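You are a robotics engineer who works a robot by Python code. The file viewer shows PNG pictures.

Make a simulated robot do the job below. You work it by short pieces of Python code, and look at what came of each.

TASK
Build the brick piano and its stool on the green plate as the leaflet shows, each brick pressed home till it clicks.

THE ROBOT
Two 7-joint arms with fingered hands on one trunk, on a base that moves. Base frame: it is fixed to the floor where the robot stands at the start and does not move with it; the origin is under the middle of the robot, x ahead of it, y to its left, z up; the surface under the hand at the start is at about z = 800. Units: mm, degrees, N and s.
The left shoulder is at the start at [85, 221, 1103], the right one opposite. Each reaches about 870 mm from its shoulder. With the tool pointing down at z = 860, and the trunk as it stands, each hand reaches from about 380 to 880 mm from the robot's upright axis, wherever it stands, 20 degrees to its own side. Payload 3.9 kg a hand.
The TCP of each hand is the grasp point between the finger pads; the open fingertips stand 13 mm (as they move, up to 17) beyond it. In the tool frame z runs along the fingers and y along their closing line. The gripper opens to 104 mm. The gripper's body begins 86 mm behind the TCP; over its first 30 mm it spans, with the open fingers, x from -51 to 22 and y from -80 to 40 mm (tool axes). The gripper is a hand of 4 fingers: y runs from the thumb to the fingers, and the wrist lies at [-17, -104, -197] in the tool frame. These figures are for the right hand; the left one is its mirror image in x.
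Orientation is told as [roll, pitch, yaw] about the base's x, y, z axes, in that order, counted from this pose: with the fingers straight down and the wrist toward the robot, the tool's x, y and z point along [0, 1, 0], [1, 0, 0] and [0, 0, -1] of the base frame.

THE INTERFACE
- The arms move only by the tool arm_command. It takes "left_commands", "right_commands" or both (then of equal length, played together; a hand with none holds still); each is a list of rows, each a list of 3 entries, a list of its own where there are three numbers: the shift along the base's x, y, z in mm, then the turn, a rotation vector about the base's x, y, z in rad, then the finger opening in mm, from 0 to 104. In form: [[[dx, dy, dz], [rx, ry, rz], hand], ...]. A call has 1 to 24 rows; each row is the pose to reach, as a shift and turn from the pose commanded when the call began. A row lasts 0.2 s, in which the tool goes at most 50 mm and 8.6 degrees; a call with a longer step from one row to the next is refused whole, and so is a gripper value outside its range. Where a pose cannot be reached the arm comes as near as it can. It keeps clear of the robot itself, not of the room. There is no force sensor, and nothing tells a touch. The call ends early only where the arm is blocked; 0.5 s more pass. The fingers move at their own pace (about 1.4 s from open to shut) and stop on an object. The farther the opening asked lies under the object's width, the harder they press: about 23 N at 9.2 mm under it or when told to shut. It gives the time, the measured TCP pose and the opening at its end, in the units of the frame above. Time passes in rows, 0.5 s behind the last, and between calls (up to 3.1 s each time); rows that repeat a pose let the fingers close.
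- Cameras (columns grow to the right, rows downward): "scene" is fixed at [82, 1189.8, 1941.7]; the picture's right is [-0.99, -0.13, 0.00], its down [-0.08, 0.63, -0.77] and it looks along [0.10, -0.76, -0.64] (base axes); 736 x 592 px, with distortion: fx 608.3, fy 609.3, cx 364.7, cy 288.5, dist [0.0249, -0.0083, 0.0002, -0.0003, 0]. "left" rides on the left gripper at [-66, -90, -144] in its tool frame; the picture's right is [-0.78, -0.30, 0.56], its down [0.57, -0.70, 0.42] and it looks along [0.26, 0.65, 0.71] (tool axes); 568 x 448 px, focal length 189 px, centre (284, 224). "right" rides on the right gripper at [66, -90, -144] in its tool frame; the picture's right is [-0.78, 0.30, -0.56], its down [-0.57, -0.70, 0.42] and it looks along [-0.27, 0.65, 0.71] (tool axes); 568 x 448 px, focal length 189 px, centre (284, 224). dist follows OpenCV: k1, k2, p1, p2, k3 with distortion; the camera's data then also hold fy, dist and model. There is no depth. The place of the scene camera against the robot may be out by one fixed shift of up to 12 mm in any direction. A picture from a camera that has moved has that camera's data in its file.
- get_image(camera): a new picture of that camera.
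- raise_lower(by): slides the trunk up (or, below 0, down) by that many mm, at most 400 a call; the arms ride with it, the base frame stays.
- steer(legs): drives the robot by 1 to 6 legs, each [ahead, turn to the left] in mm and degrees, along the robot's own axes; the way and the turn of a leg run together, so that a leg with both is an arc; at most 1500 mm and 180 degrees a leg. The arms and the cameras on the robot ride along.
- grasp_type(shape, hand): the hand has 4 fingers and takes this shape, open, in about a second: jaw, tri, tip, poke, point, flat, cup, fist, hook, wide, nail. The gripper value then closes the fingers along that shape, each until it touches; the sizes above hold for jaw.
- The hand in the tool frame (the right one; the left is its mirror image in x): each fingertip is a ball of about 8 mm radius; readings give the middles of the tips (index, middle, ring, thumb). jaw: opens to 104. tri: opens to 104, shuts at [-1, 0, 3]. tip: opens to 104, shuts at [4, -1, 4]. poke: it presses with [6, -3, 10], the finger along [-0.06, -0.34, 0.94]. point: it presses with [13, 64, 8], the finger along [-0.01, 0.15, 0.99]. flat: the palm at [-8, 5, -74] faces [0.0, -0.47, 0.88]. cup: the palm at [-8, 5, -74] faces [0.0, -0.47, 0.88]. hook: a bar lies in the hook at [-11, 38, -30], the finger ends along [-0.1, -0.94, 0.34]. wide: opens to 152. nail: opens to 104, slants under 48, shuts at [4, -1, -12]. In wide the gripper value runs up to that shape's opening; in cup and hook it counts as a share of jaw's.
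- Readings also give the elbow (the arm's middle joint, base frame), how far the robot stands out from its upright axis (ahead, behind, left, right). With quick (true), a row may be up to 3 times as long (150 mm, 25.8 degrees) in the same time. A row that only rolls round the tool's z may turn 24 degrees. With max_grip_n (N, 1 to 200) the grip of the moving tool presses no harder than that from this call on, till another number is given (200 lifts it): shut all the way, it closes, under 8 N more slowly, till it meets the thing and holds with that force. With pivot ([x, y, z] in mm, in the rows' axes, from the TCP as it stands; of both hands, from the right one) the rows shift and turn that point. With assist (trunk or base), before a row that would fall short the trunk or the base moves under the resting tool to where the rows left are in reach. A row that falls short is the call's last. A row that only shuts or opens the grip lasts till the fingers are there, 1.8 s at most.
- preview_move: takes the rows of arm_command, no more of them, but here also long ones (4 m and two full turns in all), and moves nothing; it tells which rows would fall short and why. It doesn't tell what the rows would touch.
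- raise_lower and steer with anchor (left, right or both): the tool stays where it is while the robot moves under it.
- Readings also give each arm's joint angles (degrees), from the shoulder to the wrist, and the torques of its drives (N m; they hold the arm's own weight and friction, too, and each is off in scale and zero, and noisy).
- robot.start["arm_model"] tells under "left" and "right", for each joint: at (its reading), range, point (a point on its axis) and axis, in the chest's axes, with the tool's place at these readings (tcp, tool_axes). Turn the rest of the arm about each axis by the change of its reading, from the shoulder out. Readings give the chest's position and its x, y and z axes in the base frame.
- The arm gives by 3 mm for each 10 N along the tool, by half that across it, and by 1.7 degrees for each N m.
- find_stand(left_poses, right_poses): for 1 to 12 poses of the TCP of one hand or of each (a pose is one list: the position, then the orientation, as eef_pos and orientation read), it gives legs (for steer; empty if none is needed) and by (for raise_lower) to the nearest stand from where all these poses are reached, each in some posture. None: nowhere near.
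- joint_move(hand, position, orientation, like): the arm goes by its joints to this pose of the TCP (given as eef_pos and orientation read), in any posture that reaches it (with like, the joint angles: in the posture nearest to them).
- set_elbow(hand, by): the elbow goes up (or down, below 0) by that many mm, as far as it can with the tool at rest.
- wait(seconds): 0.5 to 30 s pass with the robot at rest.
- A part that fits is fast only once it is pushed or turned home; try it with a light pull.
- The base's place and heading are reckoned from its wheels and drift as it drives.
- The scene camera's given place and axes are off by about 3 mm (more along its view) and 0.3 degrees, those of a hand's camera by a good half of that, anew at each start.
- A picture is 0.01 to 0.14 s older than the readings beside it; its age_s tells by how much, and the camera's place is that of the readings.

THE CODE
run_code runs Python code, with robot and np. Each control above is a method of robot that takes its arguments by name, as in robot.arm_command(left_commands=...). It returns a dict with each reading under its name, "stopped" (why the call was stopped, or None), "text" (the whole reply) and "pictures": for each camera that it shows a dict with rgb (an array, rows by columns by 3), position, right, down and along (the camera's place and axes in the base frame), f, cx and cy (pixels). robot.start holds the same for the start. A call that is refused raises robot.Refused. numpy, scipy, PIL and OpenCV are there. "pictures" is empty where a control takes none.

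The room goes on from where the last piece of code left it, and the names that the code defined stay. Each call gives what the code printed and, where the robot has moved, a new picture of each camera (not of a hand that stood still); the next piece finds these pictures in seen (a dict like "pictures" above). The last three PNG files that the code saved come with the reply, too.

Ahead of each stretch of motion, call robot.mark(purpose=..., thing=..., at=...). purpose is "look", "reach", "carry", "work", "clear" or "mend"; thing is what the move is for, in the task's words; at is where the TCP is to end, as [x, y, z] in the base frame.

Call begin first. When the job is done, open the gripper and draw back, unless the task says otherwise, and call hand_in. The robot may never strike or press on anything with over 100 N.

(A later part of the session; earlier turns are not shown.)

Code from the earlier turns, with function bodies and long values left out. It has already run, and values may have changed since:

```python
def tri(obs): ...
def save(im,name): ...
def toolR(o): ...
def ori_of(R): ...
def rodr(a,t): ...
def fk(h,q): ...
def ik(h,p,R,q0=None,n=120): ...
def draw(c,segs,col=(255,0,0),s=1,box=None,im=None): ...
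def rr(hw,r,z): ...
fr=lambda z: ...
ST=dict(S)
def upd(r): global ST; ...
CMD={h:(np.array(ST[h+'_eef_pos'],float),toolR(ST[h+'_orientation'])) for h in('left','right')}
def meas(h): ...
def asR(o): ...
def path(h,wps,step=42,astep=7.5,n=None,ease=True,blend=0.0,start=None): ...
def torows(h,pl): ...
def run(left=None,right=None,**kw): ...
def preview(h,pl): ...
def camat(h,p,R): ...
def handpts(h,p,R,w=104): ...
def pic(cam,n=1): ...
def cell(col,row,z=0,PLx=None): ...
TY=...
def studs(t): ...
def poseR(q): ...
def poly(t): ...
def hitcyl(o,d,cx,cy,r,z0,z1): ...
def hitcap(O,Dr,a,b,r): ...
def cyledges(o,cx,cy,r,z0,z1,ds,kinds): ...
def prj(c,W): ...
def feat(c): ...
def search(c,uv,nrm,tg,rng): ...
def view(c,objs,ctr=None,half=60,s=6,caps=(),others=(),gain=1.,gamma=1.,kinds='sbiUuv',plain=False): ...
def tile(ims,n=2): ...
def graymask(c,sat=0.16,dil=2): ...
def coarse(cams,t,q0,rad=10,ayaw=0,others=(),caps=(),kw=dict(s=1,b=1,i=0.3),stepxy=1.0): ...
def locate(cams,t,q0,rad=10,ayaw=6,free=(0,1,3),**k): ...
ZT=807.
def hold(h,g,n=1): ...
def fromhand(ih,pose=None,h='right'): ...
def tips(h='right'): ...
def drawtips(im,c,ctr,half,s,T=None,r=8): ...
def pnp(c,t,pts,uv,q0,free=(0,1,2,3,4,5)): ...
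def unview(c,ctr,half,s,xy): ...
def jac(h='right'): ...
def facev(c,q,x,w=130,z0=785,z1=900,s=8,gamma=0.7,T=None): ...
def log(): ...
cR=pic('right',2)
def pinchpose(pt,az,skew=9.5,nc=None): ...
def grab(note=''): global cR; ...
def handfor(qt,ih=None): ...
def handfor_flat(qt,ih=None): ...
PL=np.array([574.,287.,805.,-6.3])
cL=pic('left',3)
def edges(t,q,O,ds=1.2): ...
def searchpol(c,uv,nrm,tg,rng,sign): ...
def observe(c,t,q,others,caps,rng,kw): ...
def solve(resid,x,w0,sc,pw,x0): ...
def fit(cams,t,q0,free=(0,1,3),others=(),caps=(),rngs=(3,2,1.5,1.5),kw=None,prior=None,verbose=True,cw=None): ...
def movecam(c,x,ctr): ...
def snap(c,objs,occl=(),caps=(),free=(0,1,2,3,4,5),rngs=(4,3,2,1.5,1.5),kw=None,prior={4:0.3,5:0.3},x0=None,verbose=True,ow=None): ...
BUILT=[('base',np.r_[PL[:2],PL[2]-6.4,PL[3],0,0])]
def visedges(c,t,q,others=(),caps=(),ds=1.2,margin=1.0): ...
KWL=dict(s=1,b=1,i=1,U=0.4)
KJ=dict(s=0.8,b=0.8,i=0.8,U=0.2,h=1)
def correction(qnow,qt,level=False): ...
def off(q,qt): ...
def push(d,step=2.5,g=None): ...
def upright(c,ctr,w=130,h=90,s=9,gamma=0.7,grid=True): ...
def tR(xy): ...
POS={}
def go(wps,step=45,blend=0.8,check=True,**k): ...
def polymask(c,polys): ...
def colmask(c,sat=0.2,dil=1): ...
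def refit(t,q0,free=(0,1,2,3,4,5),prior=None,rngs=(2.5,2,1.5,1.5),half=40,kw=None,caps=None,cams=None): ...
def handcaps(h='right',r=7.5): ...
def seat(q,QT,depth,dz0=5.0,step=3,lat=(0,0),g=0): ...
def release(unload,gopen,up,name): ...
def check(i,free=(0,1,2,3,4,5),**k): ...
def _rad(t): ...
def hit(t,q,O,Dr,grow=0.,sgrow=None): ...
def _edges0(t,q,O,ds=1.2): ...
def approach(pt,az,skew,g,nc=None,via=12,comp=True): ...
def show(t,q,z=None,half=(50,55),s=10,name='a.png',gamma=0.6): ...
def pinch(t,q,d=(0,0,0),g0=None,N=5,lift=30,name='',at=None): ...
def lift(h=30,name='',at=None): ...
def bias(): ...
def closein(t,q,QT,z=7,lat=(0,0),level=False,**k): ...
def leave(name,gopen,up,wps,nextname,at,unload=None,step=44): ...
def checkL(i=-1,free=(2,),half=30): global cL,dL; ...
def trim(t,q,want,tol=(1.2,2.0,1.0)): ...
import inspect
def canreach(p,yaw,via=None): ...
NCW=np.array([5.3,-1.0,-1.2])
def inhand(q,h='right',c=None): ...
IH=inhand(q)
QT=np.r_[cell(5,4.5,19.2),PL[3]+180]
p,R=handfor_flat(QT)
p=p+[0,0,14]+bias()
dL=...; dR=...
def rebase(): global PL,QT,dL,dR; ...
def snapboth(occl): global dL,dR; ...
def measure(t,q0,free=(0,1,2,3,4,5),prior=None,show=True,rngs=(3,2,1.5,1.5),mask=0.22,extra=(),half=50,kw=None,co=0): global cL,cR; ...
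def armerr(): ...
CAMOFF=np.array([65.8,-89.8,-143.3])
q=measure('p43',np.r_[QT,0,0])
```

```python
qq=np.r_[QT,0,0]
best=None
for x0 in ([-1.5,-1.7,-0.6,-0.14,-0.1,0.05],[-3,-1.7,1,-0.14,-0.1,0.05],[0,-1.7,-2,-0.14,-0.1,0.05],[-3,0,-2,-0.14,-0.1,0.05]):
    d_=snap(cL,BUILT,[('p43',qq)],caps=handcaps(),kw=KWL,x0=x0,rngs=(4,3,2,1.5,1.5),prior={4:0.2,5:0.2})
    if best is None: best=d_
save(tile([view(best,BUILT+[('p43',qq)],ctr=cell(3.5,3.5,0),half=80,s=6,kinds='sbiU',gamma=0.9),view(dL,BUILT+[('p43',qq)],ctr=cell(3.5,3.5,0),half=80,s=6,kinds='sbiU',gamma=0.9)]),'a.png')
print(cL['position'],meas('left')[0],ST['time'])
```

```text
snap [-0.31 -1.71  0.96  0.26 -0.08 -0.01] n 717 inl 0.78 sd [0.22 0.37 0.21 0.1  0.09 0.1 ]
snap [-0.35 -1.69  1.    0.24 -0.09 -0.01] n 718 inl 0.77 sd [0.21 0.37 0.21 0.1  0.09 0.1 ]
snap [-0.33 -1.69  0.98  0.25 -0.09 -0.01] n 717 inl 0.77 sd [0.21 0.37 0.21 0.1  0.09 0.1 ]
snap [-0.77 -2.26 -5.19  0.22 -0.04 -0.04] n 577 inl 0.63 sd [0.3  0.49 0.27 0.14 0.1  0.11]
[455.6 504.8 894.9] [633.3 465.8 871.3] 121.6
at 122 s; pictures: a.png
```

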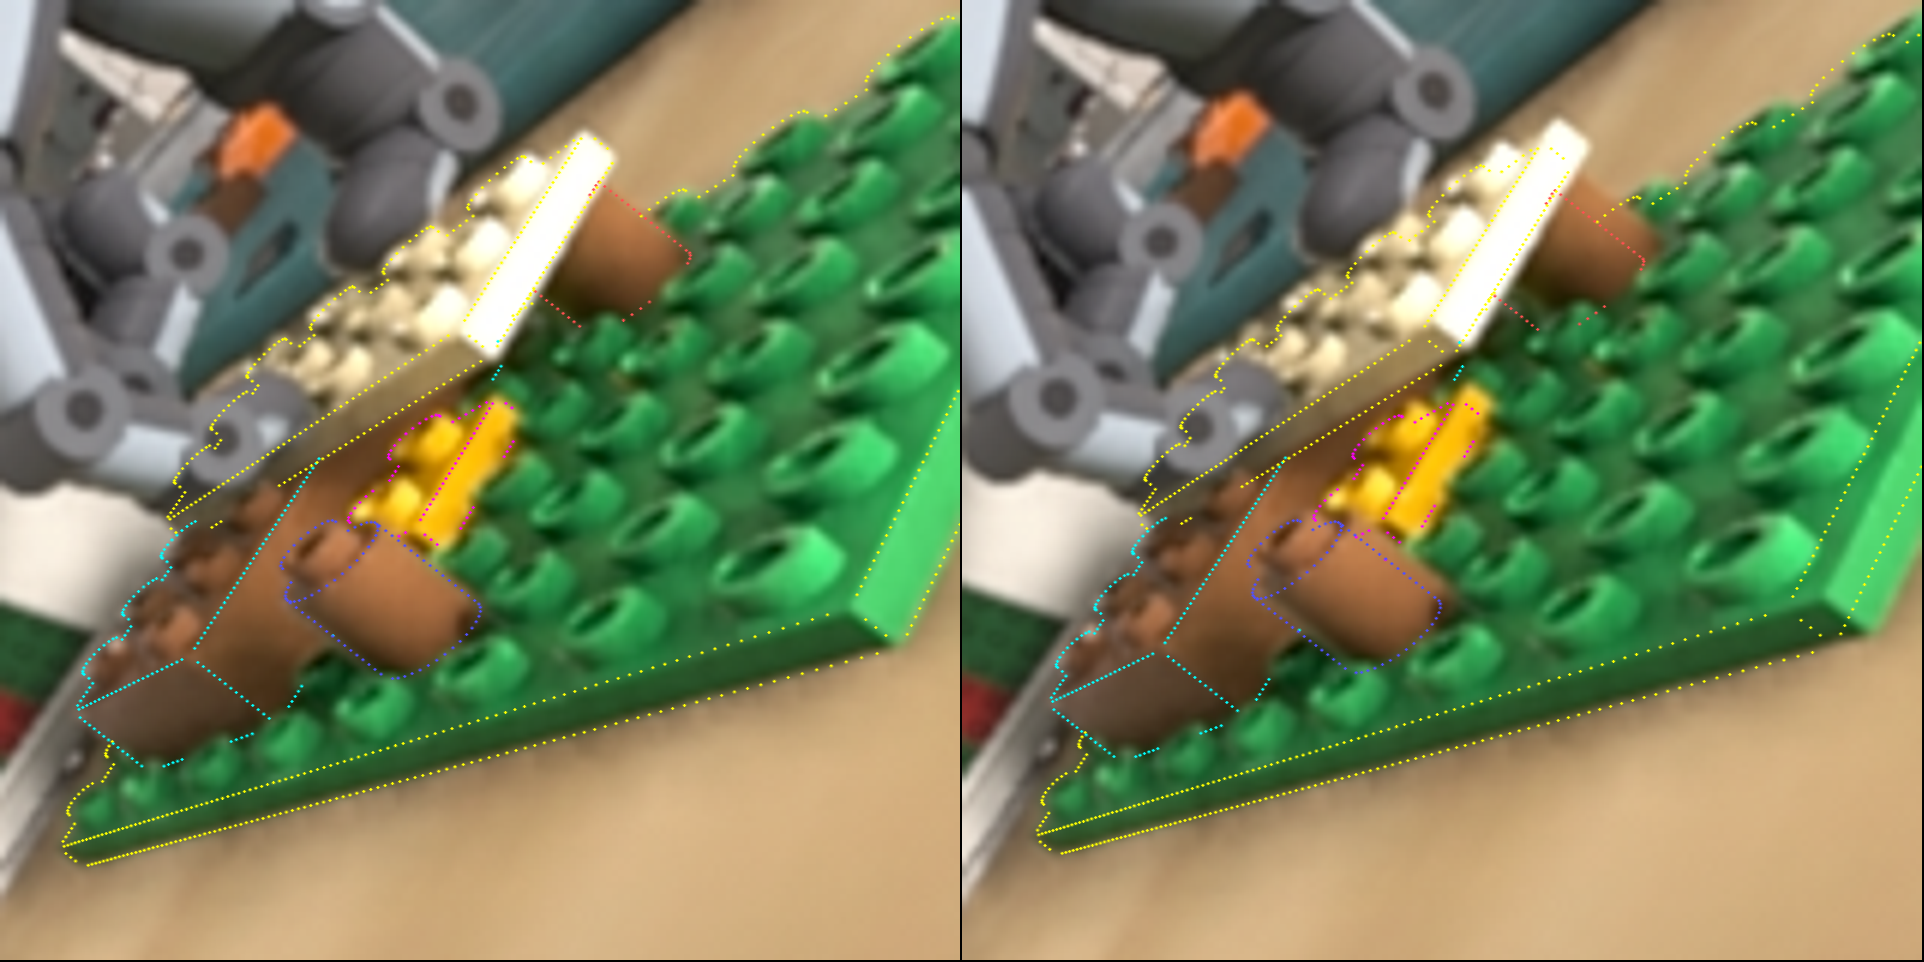

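```python
src=inspect.getsource(snap).replace("d['x']=x; return d","d['x']=x; d['score']=info['n']*info['inl']; return d"); exec(src)
def snapboth(occl):
    global dR,dL
    def multi(c,starts,kw):
        ds=[snap(c,BUILT,occl,kw=kw,x0=x0,rngs=(4,3,2,1.5,1.5),prior={4:0.2,5:0.2},caps=handcaps(),verbose=False) for x0 in starts]
        d=max(ds,key=lambda d:d['score'])
        return snap(c,BUILT,occl,kw=kw,x0=np.r_[d['x'][:4],0.5*d['x'][4:]],rngs=(3,2,1.5,1.5),prior={4:0.2,5:0.2},caps=handcaps())
    dR=multi(cR,[np.r_[dR['x'][:4],0,0],np.zeros(6)],dict(h=1,s=0.3))
    x=dL['x']; dL=multi(cL,[x,np.r_[dR['x'][:2]+[-0.8,-0.8],0,dR['x'][3],0,0],np.r_[x[:3]+[0,0,1.5],x[3:]]],KWL)
dL=best; snapboth([('p43',qq)])
q=refit('p43',qq,half=50); d=off(q,QT)
def leave(name,gopen,up,wps,nextname,at,unload=None,step=44,keep=2.0):
    p,R=CMD['right']; unload=max(0,meas('right')[0][2]-p[2]+1) if unload is None else unload
    robot.mark(purpose="clear",thing=name,at=(p+[0,0,unload+up]).round().tolist())
    pl=path('right',[(p+[0,0,max(0,unload-keep)],R,0)],step=10,ease=False); pl+=[(pl[-1][0],R,gopen)]
    pl+=path('right',[(p+[0,0,unload+up],R,gopen)],step=12,start=(pl[-1][0],R,gopen),ease=False)
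    run(right=pl)
    if wps:
        robot.mark(purpose="reach",thing=nextname,at=[round(float(v)) for v in at])
        return go(wps,step=step)
assert abs(d[2])<1 and max(abs(q[4:]))<1.5
BUILT.append(('p43',qq))
q=POS['tanB'].copy()
p,R=pinchpose(q[:3]+[0,0,6.4],q[3]-90,10.5,NCW); print(p)
r=leave("tan 3x4 plate",40,14,[((600,235,868),66,42),((625,110,874),35,44),(p+[-35,35,58],-38,44),(p+[0,0,36],R,44),(p+[0,0,13],R,44)],"second tan 3x4 plate",p)
grab(); q=locate([cR],'p43',q,8,6,caps=handcaps()); print(inhand(q)[0],armerr()); show('p43',q,half=(65,60),s=8)
```

```text
snap [-0.62 -1.12  0.47  0.08 -0.02  0.01] n 613 inl 0.85 sd [0.12 0.22 0.35 0.11 0.12 0.13]
snap [-0.23 -1.73  0.92  0.3  -0.03 -0.07] n 713 inl 0.78 sd [0.22 0.38 0.21 0.1  0.09 0.1 ]
p43 [589.9  264.79 824.57 171.22   0.5    1.53] n [195, 140] inl 0.85 sd [0.17 0.22 0.27 0.39 0.47 0.56]
OFF rows -0.36 cols(left+) -0.17 z 0.37 yaw -0.15 tilt 0.5 1.5
Traceback (most recent call last):
  File "code93", line 21, in <module>
    assert abs(d[2])<1 and max(abs(q[4:]))<1.5
           ^^^^^^^^^^^^^^^^^^^^^^^^^^^^^^^^^^^
AssertionError
at 122 s; pictures: a.png
```

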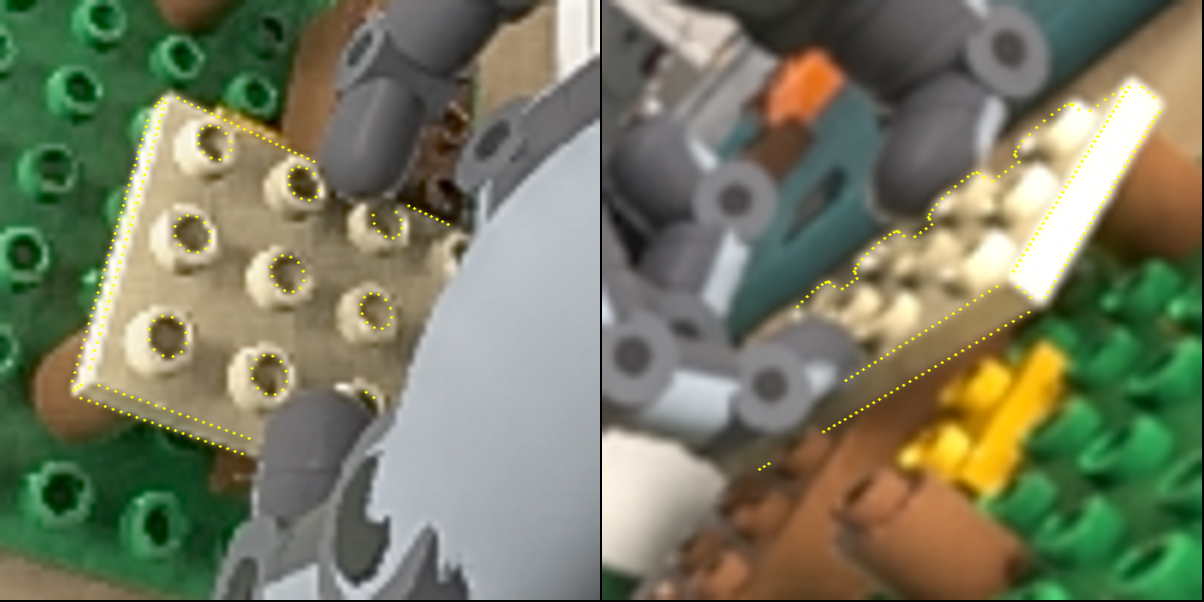

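```python
r=push(5)
q=measure('p43',qq); d=off(q,QT)
```

```text
right at [593.8 265.2 826.7] [0.1, -0.5, 69.9] w 34.6 err [-1.02  1.24 18.01] [ 0.5  -0.08 -0.07] t 122.3
[[9.0, 23.1, -13.2], [-10.7, -3.2, -55.5], [-29.8, -5.8, -62.0], [0.2, -25.8, -14.5]] [3.98, -1.49, -2.82, 1.43, 1.17, -0.89, -0.23] [ 0.44  0.09  0.47 -0.01 -0.08  0.09  0.01]
snap [-0.56 -0.67 -0.03  0.14 -0.04  0.01] n 608 inl 0.86 sd [0.11 0.22 0.34 0.11 0.12 0.13]
snap [ 0.1  -1.51 -0.84  0.28  0.1  -0.05] n 717 inl 0.79 sd [0.22 0.37 0.21 0.1  0.09 0.09]
p43 [589.87 264.96 823.89 171.33  -0.25   0.46] n [190, 139] inl 0.82 sd [0.18 0.27 0.35 0.44 0.55 0.68]
OFF rows -0.31 cols(left+) -0.33 z -0.31 yaw -0.03 tilt -0.3 0.5
at 122 s; pictures: scene, a.png
```

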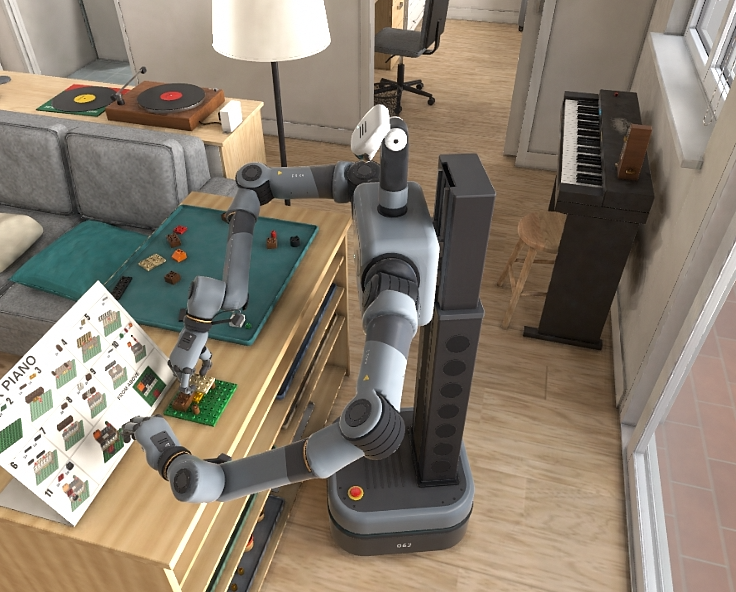

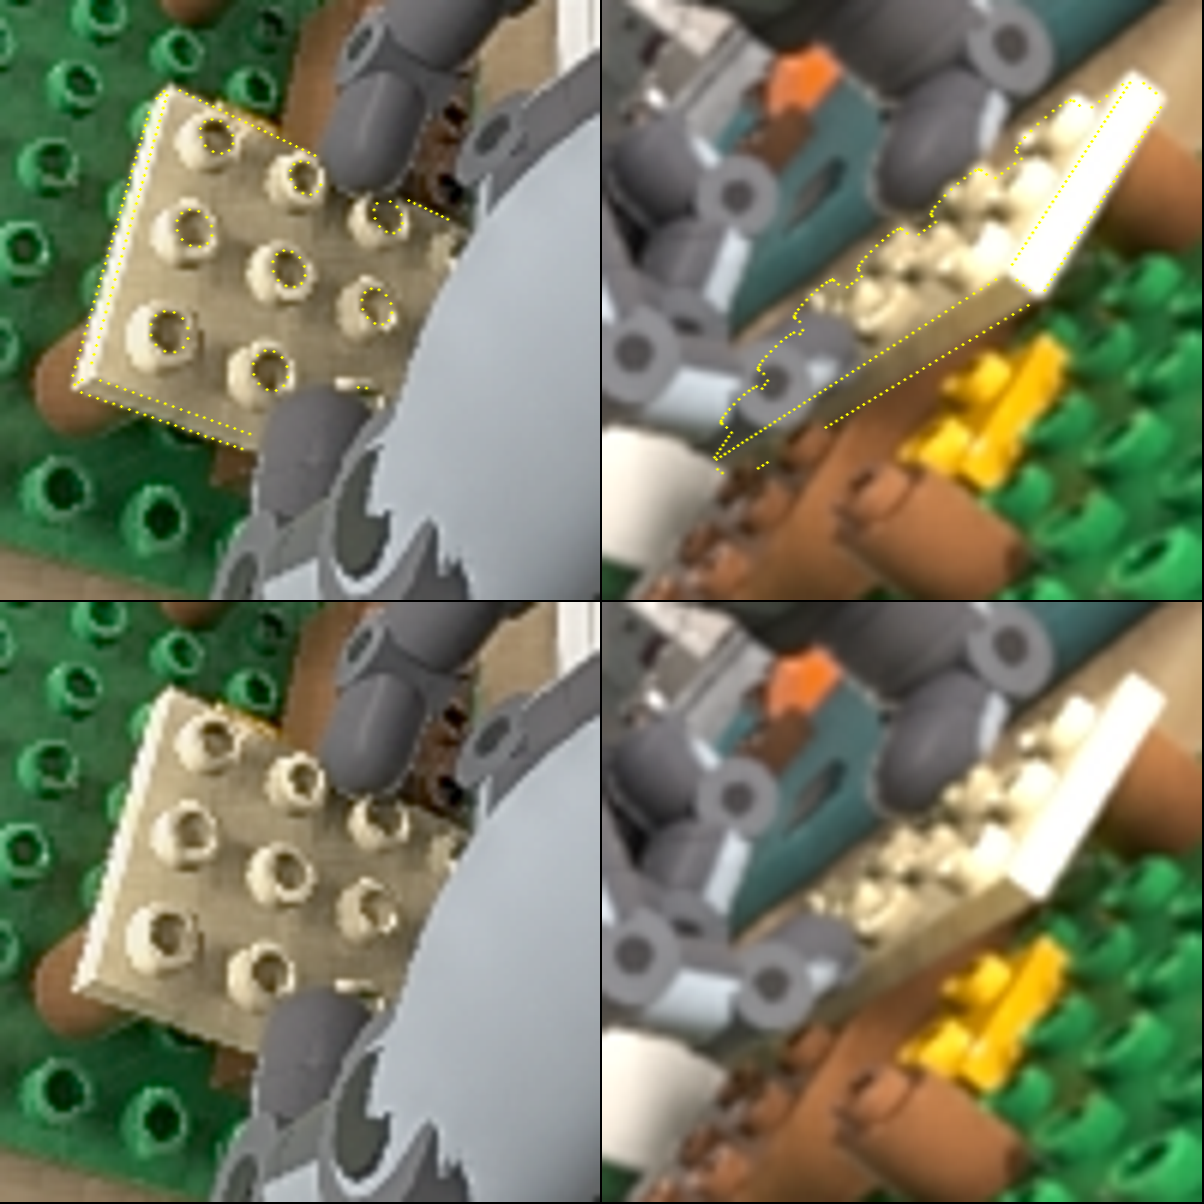

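```python
BUILT.append(('p43',qq))
q=POS['tanB'].copy()
p,R=pinchpose(q[:3]+[0,0,6.4],q[3]-90,10.5,NCW); print(p)
r=leave("tan 3x4 plate",41,14,[((600,235,868),66,42),((625,110,874),35,44),(p+[-35,35,58],-38,44),(p+[0,0,36],R,44),(p+[0,0,13],R,44)],"second tan 3x4 plate",p,keep=3)
grab(); q=locate([cR],'p43',q,8,6,caps=handcaps()); print(inhand(q)[0],armerr()); show('p43',q,half=(65,60),s=8)
```

```text
[ 890.9  -200.44  812.2 ]
right at [594.9 263.9 842.8] [0.1, 0.2, 70.0] w 41.0 err [ 0.08 -0.06  1.1 ] [-0.15  0.16  0.03] t 124.2
right at [ 892.  -199.6  826.2] [0.0, 0.2, -44.1] w 43.1 err [1.1  0.84 1.  ] [0.14 0.14 0.02] t 128.2
[[10.3, 29.2, -12.0], [-10.7, -3.9, -46.4], [-30.1, -6.6, -53.8], [-0.1, -30.1, -12.6]] [74.9, 56.8, -90.8, 73.8, 57.1, -70.0, 101.5]
p43 [ 895.73 -196.85  807.     56.99    0.      0.  ] n [215] inl 0.94 sd [0.14 0.15 0.41]
[ 5.04  1.03 18.78] [0.87 0.75 0.79]
at 128 s; pictures: scene, right, a.png
```

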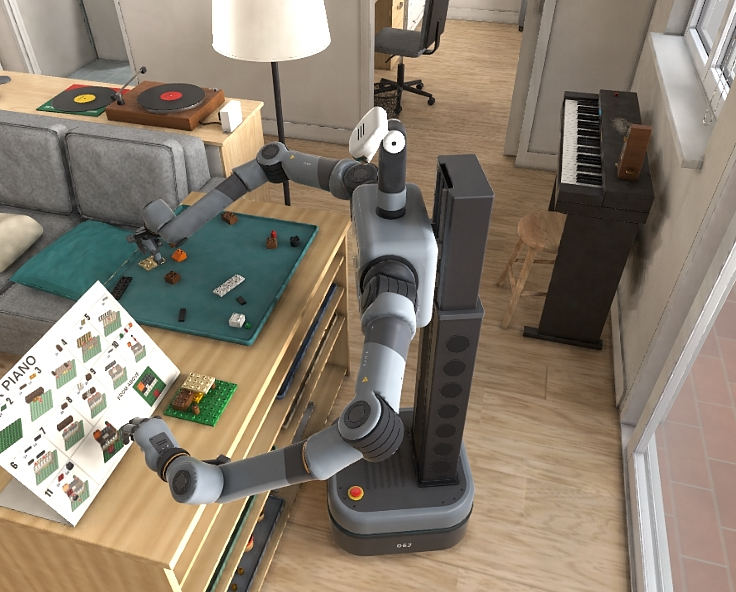

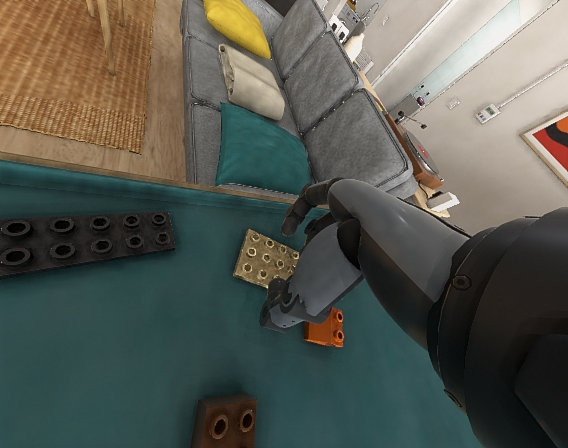

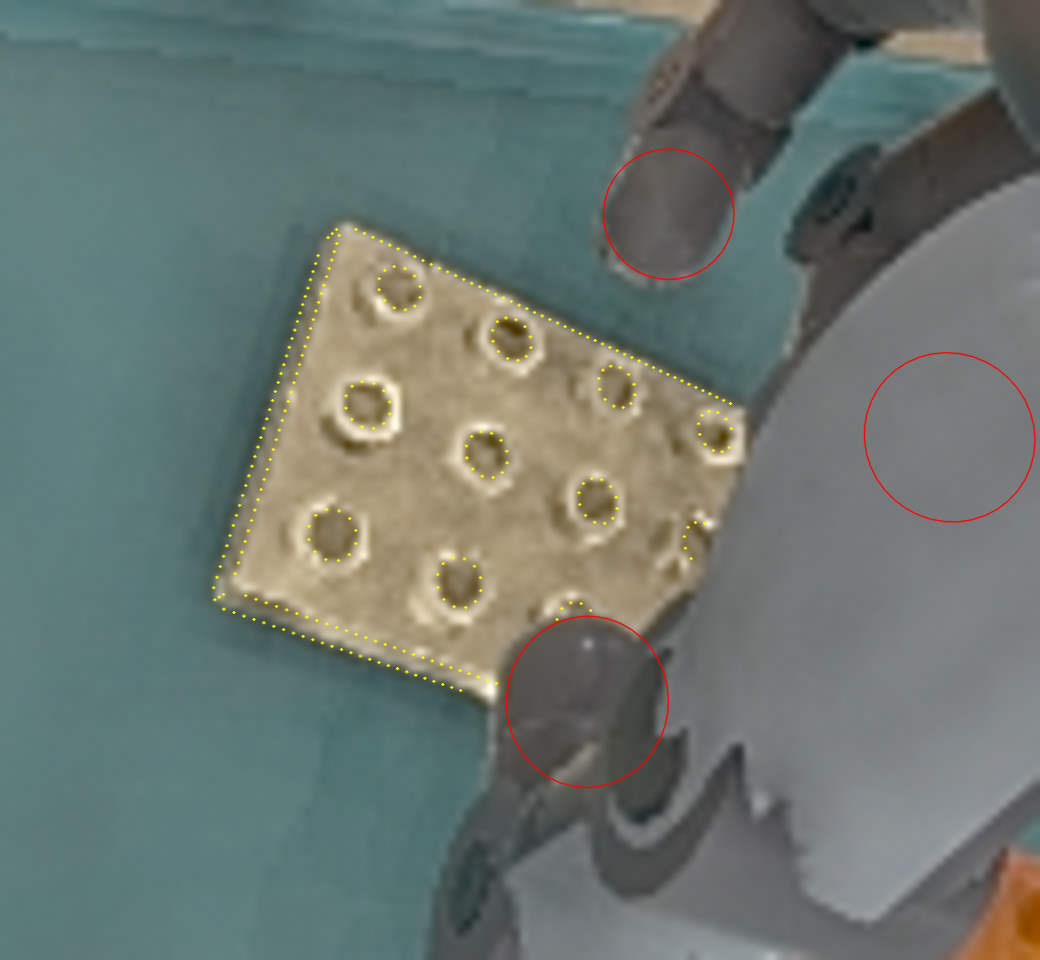

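```python
def relfit(t,q,free=(0,1,2,3),pz=0.7,**k):
    q=np.array(q,float); q[2]=ZT; q[4:]=0
    q=fit([cR],t,q,free=(0,1,3),caps=handcaps(),rngs=(2,1.5),verbose=False,**k)
    return fit([cR],t,q,free=free,caps=handcaps(),rngs=(1.5,1.5),prior={2:pz},**k)
def ptin(t,q,loc=(0,0)):
    """tool-frame place of a point on the top face"""
    P=q[:3]+poseR(q)@[loc[0],loc[1],TY[t][3]]
    return inhand(np.r_[P,q[3:]])[0]
def descend(t,q,az,skew,g,want,loc=(0,0),via=6,k=0.7):
    Rm=meas('right')[1]; pc=cR['position']-Rm@CAMOFF
    P=q[:3]+poseR(q)@[loc[0],loc[1],TY[t][3]]; R=asR(az-skew)
    p=CMD['right'][0]+k*armerr()+(P-R@np.array(want,float)-pc)
    wps=[(p,R,g)]
    if CMD['right'][0][2]>p[2]+via+3: wps=[(p+[0,0,via],R,g)]+wps
    r=run(right=path('right',wps,step=8,blend=0.3)); print(r['right_fingertips'])
    grab(); q=relfit(t,q); print('top point in hand',ptin(t,q,loc),'want',want,'armerr',armerr()); return q
q=relfit('p43',q); print(ptin('p43',q))
WT=np.array([5.2,-1.2,-1.5])
q=descend('p43',q,q[3]-90,10.7,44,WT); show('p43',q,half=(65,60),s=8)
```

```text
p43 [ 895.76 -196.95  806.85   56.99    0.      0.  ] n [215] inl 0.94 sd [0.16 0.3  0.42 0.4 ]
[ 4.99  1.1  12.54]
right at [ 894.8 -200.6  811.9] [0.0, 0.0, -43.5] w 43.1 err [1.79 1.06 0.18] [0.   0.   0.21] t 129.2
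[[10.3, 29.2, -12.0], [-10.7, -3.9, -46.4], [-30.1, -6.6, -53.8], [-0.1, -30.1, -12.6]]
p43 [ 895.33 -197.16  806.98   56.85    0.      0.  ] n [205] inl 0.94 sd [0.18 0.31 0.41 0.44]
top point in hand [ 3.71 -1.88 -0.58] want [ 5.2 -1.2 -1.5] armerr [1.46 0.79 0.63]
at 129 s; pictures: scene, right, a.png
```

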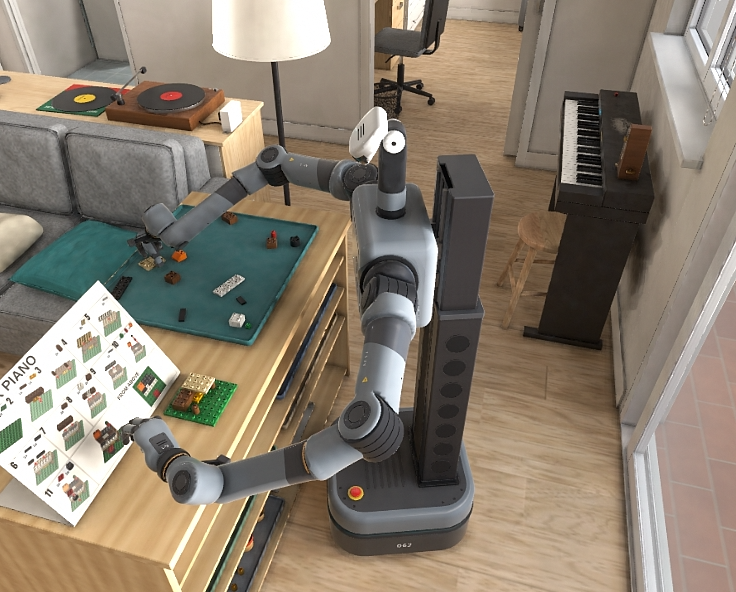

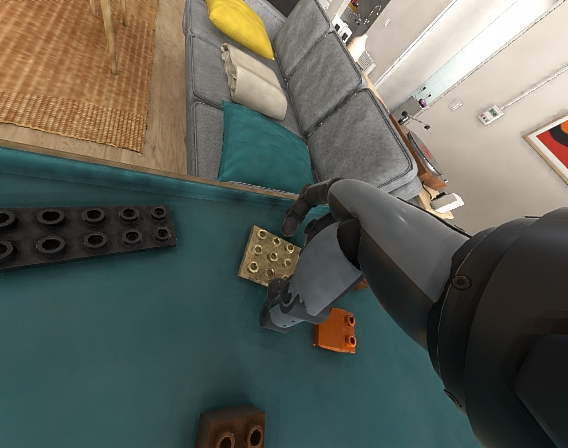

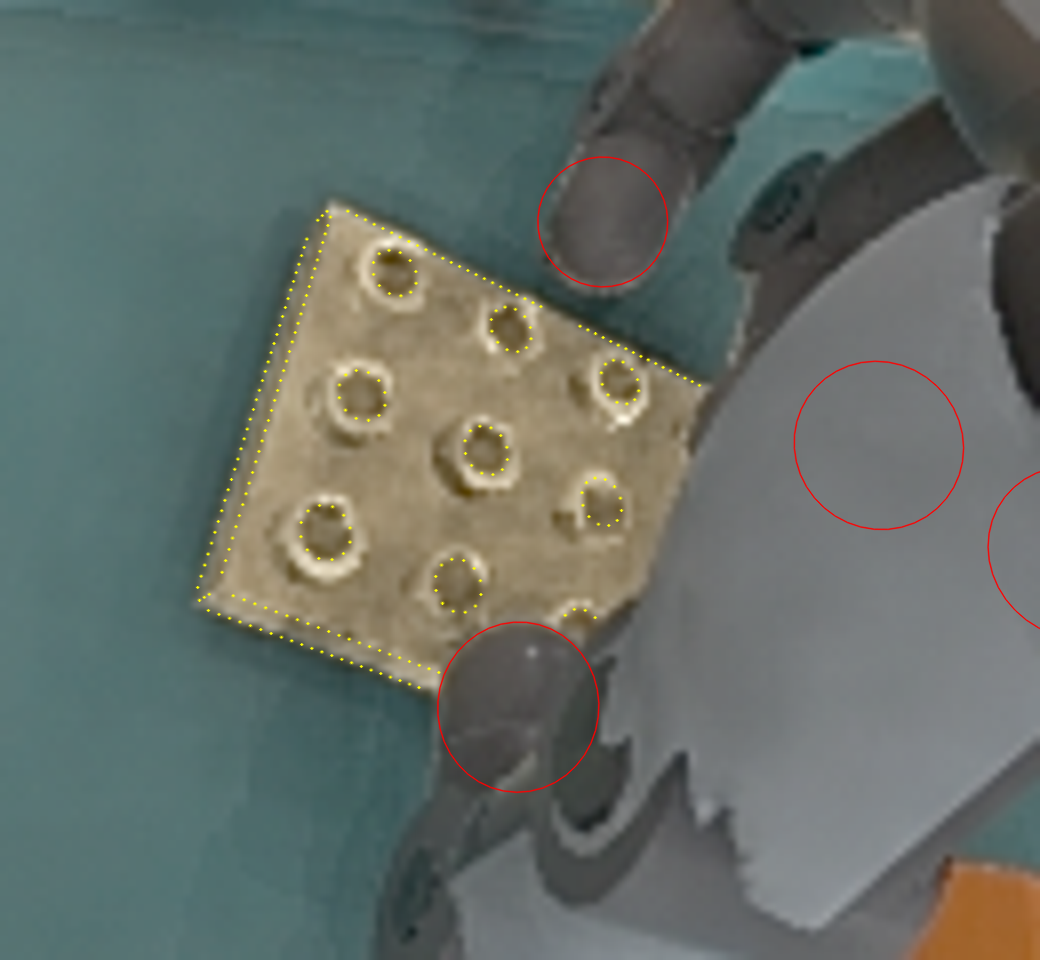

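```python
def tipdist():
    T=np.array(ST['right_fingertips']); return np.linalg.norm((T[0]-T[3])[:2])
def take(t,q,want,name,at,loc=(0,0),dist=None,h=24,N=5,gain=(0.9,0.7,1.0),**k):
    global IH
    e=(ptin(t,q,loc)-np.array(want))*gain; d=meas('right')[1]@e if np.abs(e).max()>0.7 else np.zeros(3); print('trim',d)
    pinch(t,q,d,N=N); print('tip distance %.1f'%tipdist())
    grab(); q=fit([cR],t,q,free=(0,1,2,3,4,5),caps=handcaps(),rngs=(3,2,1.5,1.5),prior={2:0.7,4:1,5:1},**k); print('top point in hand',ptin(t,q,loc)); IH=inhand(q)
    if dist is not None and not dist[0]<=tipdist()<=dist[1]: print('GRIP DOUBTFUL, not lifted'); return q
    lift(h,name,at); print('tip distance %.1f'%tipdist())
    grab(); q=fit([cR],t,fromhand(IH),free=(0,1,2,3,4,5),caps=handcaps(),rngs=(3,2,1.5,1.5),prior={2:1.0},**k); print('top point in hand',ptin(t,q,loc)); IH=inhand(q)
    return q
QT=np.r_[cell(2,4.5,19.2),PL[3]+180]
q=take('p43',q,WT,"second tan 3x4 plate",QT[:3]+[0,0,4],dist=(47,53)); show('p43',q,half=(65,60),s=8)
```

```text
trim [-1.27 -0.64 -0.92]
right at [ 891.7 -202.1  810.9] [0.1, 0.0, -43.6] w 31.3 err [-0.04  0.21  0.1 ] [ 0.07 -0.07  0.11] t 131.3
[[8.7, 22.1, -12.1], [-10.2, -3.1, -55.9], [-30.5, -6.1, -62.7], [0.6, -26.0, -13.1]] [18.43, 6.29, 8.1, -1.89, -1.13, -0.2, 0.06]
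tip distance 48.8
p43 [ 894.96 -196.58  806.74   57.15    0.16    0.09] n [198] inl 0.89 sd [0.21 0.37 0.43 0.47 0.54 0.55]
top point in hand [ 5.26 -1.47 -3.15]
right at [ 891.1 -200.6  835.4] [0.0, 0.0, -43.4] w 31.3 err [-0.64  1.71  0.6 ] [0.   0.   0.31] t 132.4
[[8.7, 22.1, -12.1], [-11.0, -3.5, -56.4], [-29.9, -5.8, -63.0], [0.6, -26.0, -13.1]]
tip distance 48.8
p43 [ 893.69 -195.95  831.66   57.39    1.31    0.08] n [202] inl 0.79 sd [0.29 0.52 0.59 0.51 0.95 1.01]
top point in hand [ 5.48 -2.04 -3.75]
at 132 s; pictures: scene, right, a.png
```

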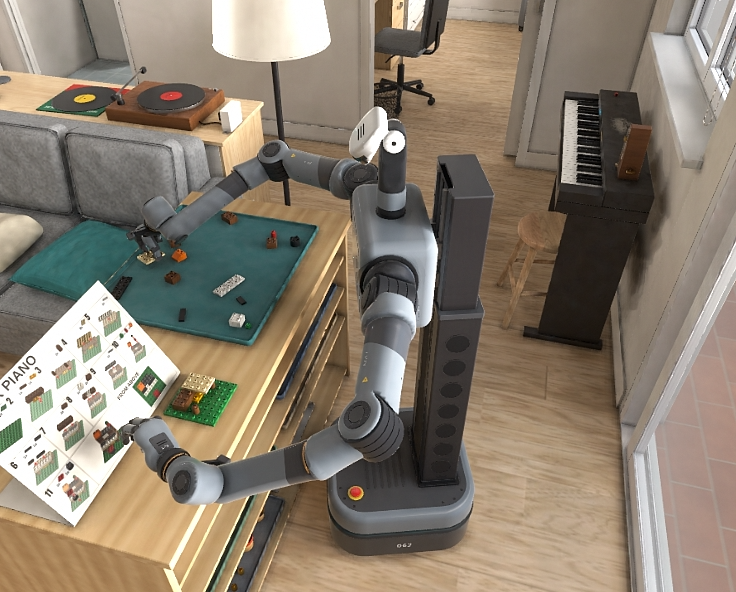

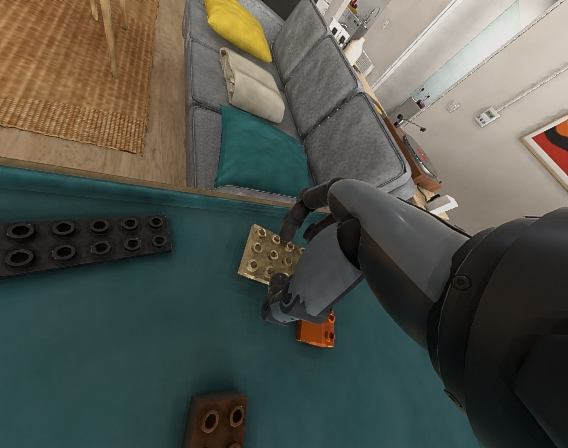

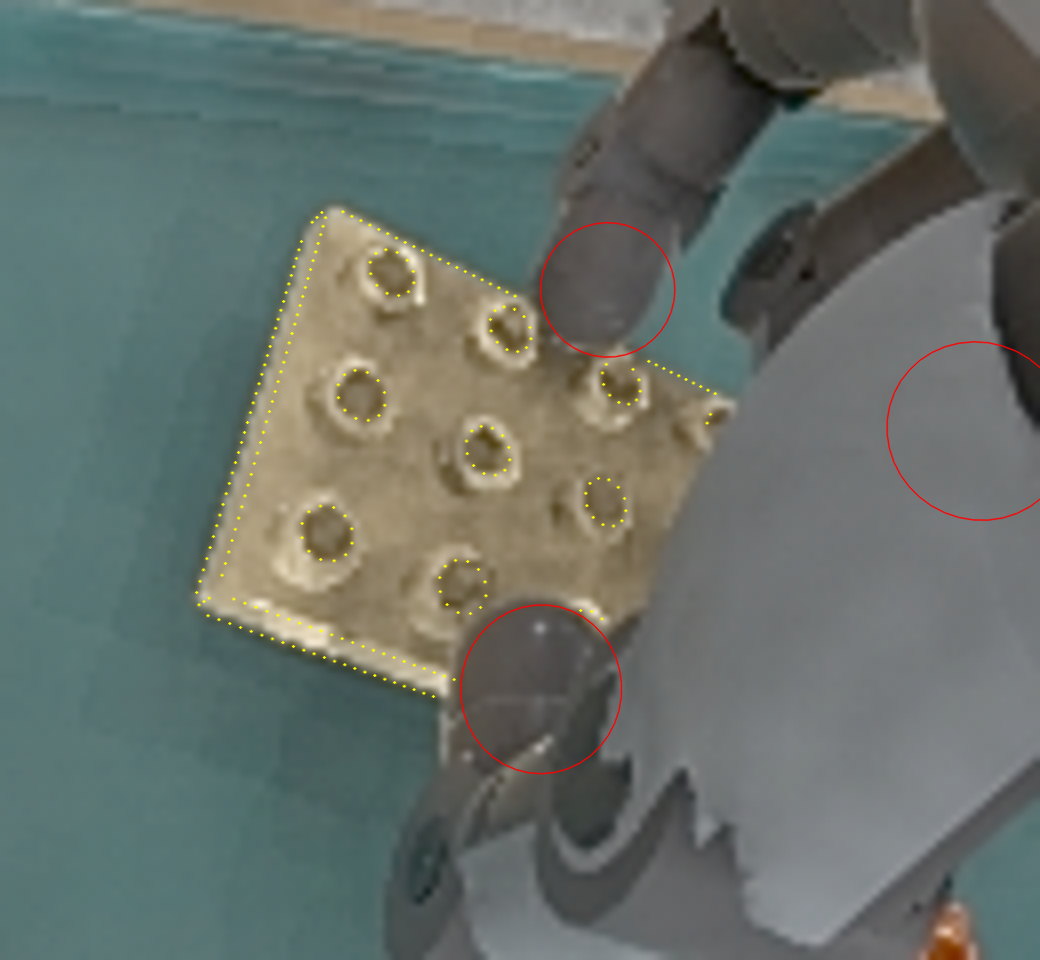

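```python
LREF=np.array([-1.5,-1.0,-0.6,-0.1])   # side camera's own offset when the model is in place
def preplate():
    """where the plate lies now, by the side camera alone"""
    global cL,dL,dR
    cL=pic('left',3); x=dL['x']
    ds=[snap(cL,BUILT,[],kw=KWL,x0=x0,rngs=(5,4,3,2,1.5,1.5),prior={4:0.2,5:0.2},verbose=False) for x0 in (x,np.r_[LREF,0,0],np.r_[x[:3]+[0,0,1.5],x[3:]])]
    dL=max(ds,key=lambda d:d['score']); dL=snap(cL,BUILT,[],kw=KWL,x0=np.r_[dL['x'][:4],0,0],rngs=(3,2,1.5,1.5),prior={4:0.2,5:0.2})
    dR=dict(dR); dR['x']=np.r_[dL['x'][:2]-LREF[:2],0,dL['x'][3]-LREF[3],0,0]
    rebase()
def lastcheck(i=-1):
    t,qt=BUILT[i]; oth=[b for j,b in enumerate(BUILT) if j!=i%len(BUILT)]
    d=snap(cL,oth,[(t,qt)],kw=KWL,x0=dL['x'],rngs=(2,1.5,1.5),prior={4:0.2,5:0.2},verbose=False)
    q=fit([d],t,qt,free=(2,4,5),others=oth,kw=KWL,rngs=(3,2,1.5,1.5),prior={4:2,5:2}); off(q,qt[:4])
preplate(); lastcheck()
p,R=handfor_flat(QT); p=p+[0,1.5,14]; print(p)
r=go([((860,-180,866),-38,0),((625,110,878),40,0),(p+[0,-25,22],R,0),(p+[0,0,8],R,0),(p,R,0)],step=40)
grab(); q=fit([cR],'p43',fromhand(IH),free=(0,1,2,3,4,5),caps=handcaps(),rngs=(3,2,1.5,1.5),prior={2:1.0})
q=measure('p43',q,half=50); off(q,QT); print(armerr())
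```

```text
snap [-0.13 -0.08  0.51  0.18 -0.   -0.03] n 966 inl 0.84 sd [0.17 0.33 0.15 0.09 0.09 0.09]
PL [575.94 289.98 805.    -8.92]
p43 [588.03 263.79 823.9  171.08   0.07  -0.12] n [241] inl 0.81 sd [0.21 0.39 0.37]
OFF rows 0.00 cols(left+) 0.00 z -0.30 yaw 0.00 tilt 0.1 -0.1
[601.33 312.93 840.84]
right at [599.9 310.9 843. ] [0.2, 0.0, 70.1] w 31.2 err [-1.43 -2.03  2.16] [ 0.07  0.19 -0.19] t 136.7
[[8.7, 22.1, -12.1], [-11.0, -3.5, -56.4], [-29.9, -5.8, -63.0], [0.6, -26.0, -13.1]] [88.8, 24.1, -91.1, 91.5, 66.5, -40.1, 40.1]
p43 [594.35 312.76 839.95 170.88   1.78   0.16] n [185] inl 0.86 sd [0.46 0.43 0.61 0.6  0.92 1.21]
snap [-0.95 -2.5  -0.06 -0.32  0.03  0.  ] n 802 inl 0.90 sd [0.08 0.08 0.22 0.08 0.11 0.12]
snap [-1.43 -0.96  0.43 -0.15 -0.02 -0.01] n 843 inl 0.79 sd [0.18 0.34 0.16 0.1  0.09 0.09]
p43 [594.62 311.66 837.63 171.07   0.09  -0.31] n [198, 169] inl 0.85 sd [0.16 0.2  0.2  0.38 0.48 0.4 ]
OFF rows 0.91 cols(left+) -0.32 z 13.43 yaw -0.01 tilt 0.1 -0.3
[-1.14 -1.03  1.74]
at 137 s; pictures: scene, right, a.png
```

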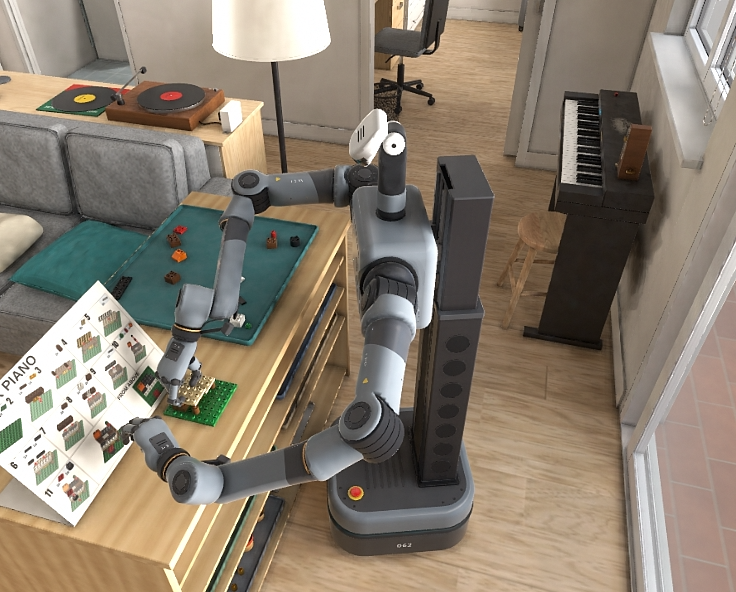

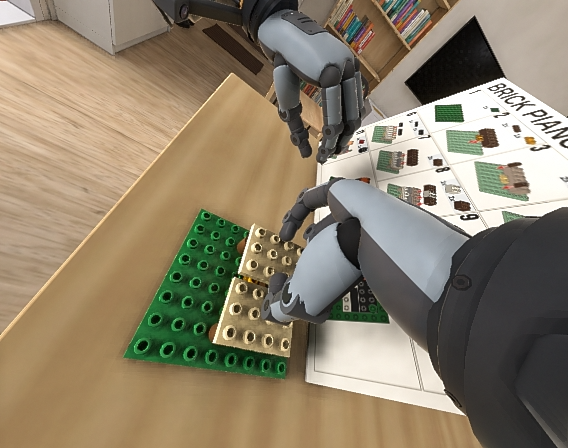

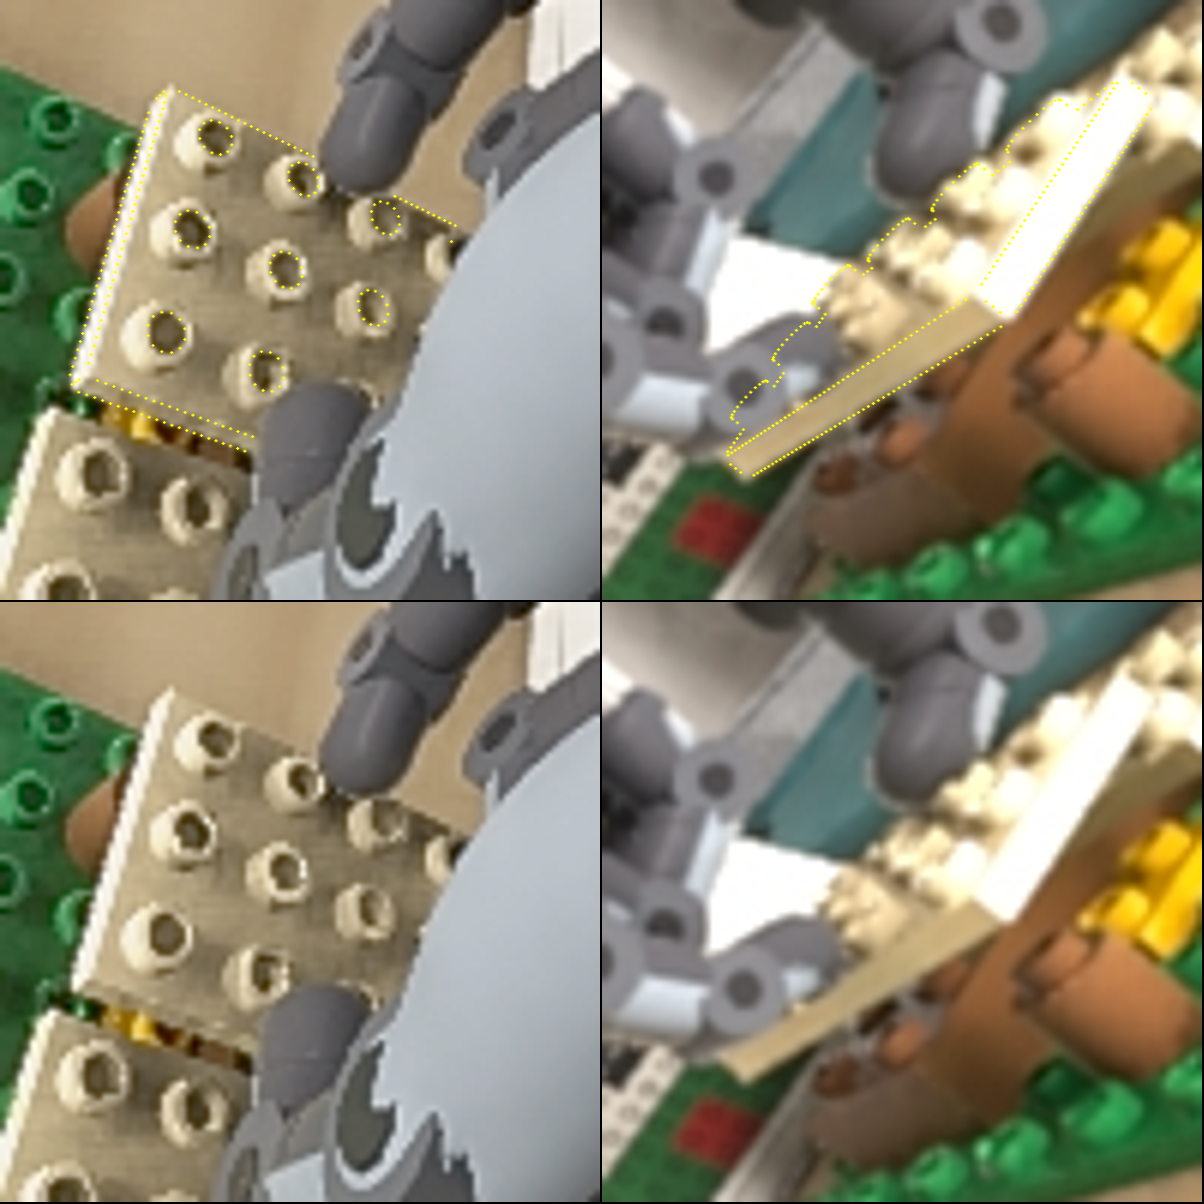

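```python
def closein(t,q,QT,z=7,lat=(0,0),level=False,k=(1.0,0.7,0.3),g=0,**kw):
    qt=QT.copy(); qt[:3]+=poseR(np.r_[QT[:4],0,0])@[lat[0],lat[1],z]
    p,R=correction(q,qt,level); p=p+armerr()*k
    run(right=path('right',[(p,R,g)],step=5))
    q=measure(t,np.r_[qt,(0,0) if level else q[4:]],**kw); d=off(q,QT); print('armerr',armerr()); return q,d
q,d=closein('p43',q,QT,z=5.6,lat=(0,-0.6),k=(1.1,0.5,0.3))
```

```text
right at [600.6 313.3 834.5] [0.2, 0.0, 70.1] w 31.2 err [-0.41  0.74  0.96] [ 0.07  0.19 -0.2 ] t 138.3
snap [-1.99 -2.04  0.42 -0.21  0.03 -0.  ] n 759 inl 0.87 sd [0.08 0.08 0.21 0.08 0.11 0.12]
snap [-2.01 -1.74 -0.51 -0.13  0.04  0.01] n 766 inl 0.81 sd [0.19 0.35 0.18 0.1  0.09 0.09]
p43 [593.84 311.65 829.04 171.08   0.27  -0.28] n [196, 173] inl 0.81 sd [0.18 0.22 0.21 0.39 0.53 0.42]
OFF rows 1.67 cols(left+) -0.18 z 4.84 yaw -0.00 tilt 0.3 -0.3
armerr [-0.43  0.35  0.2 ]
at 138 s; pictures: scene, right, a.png
```

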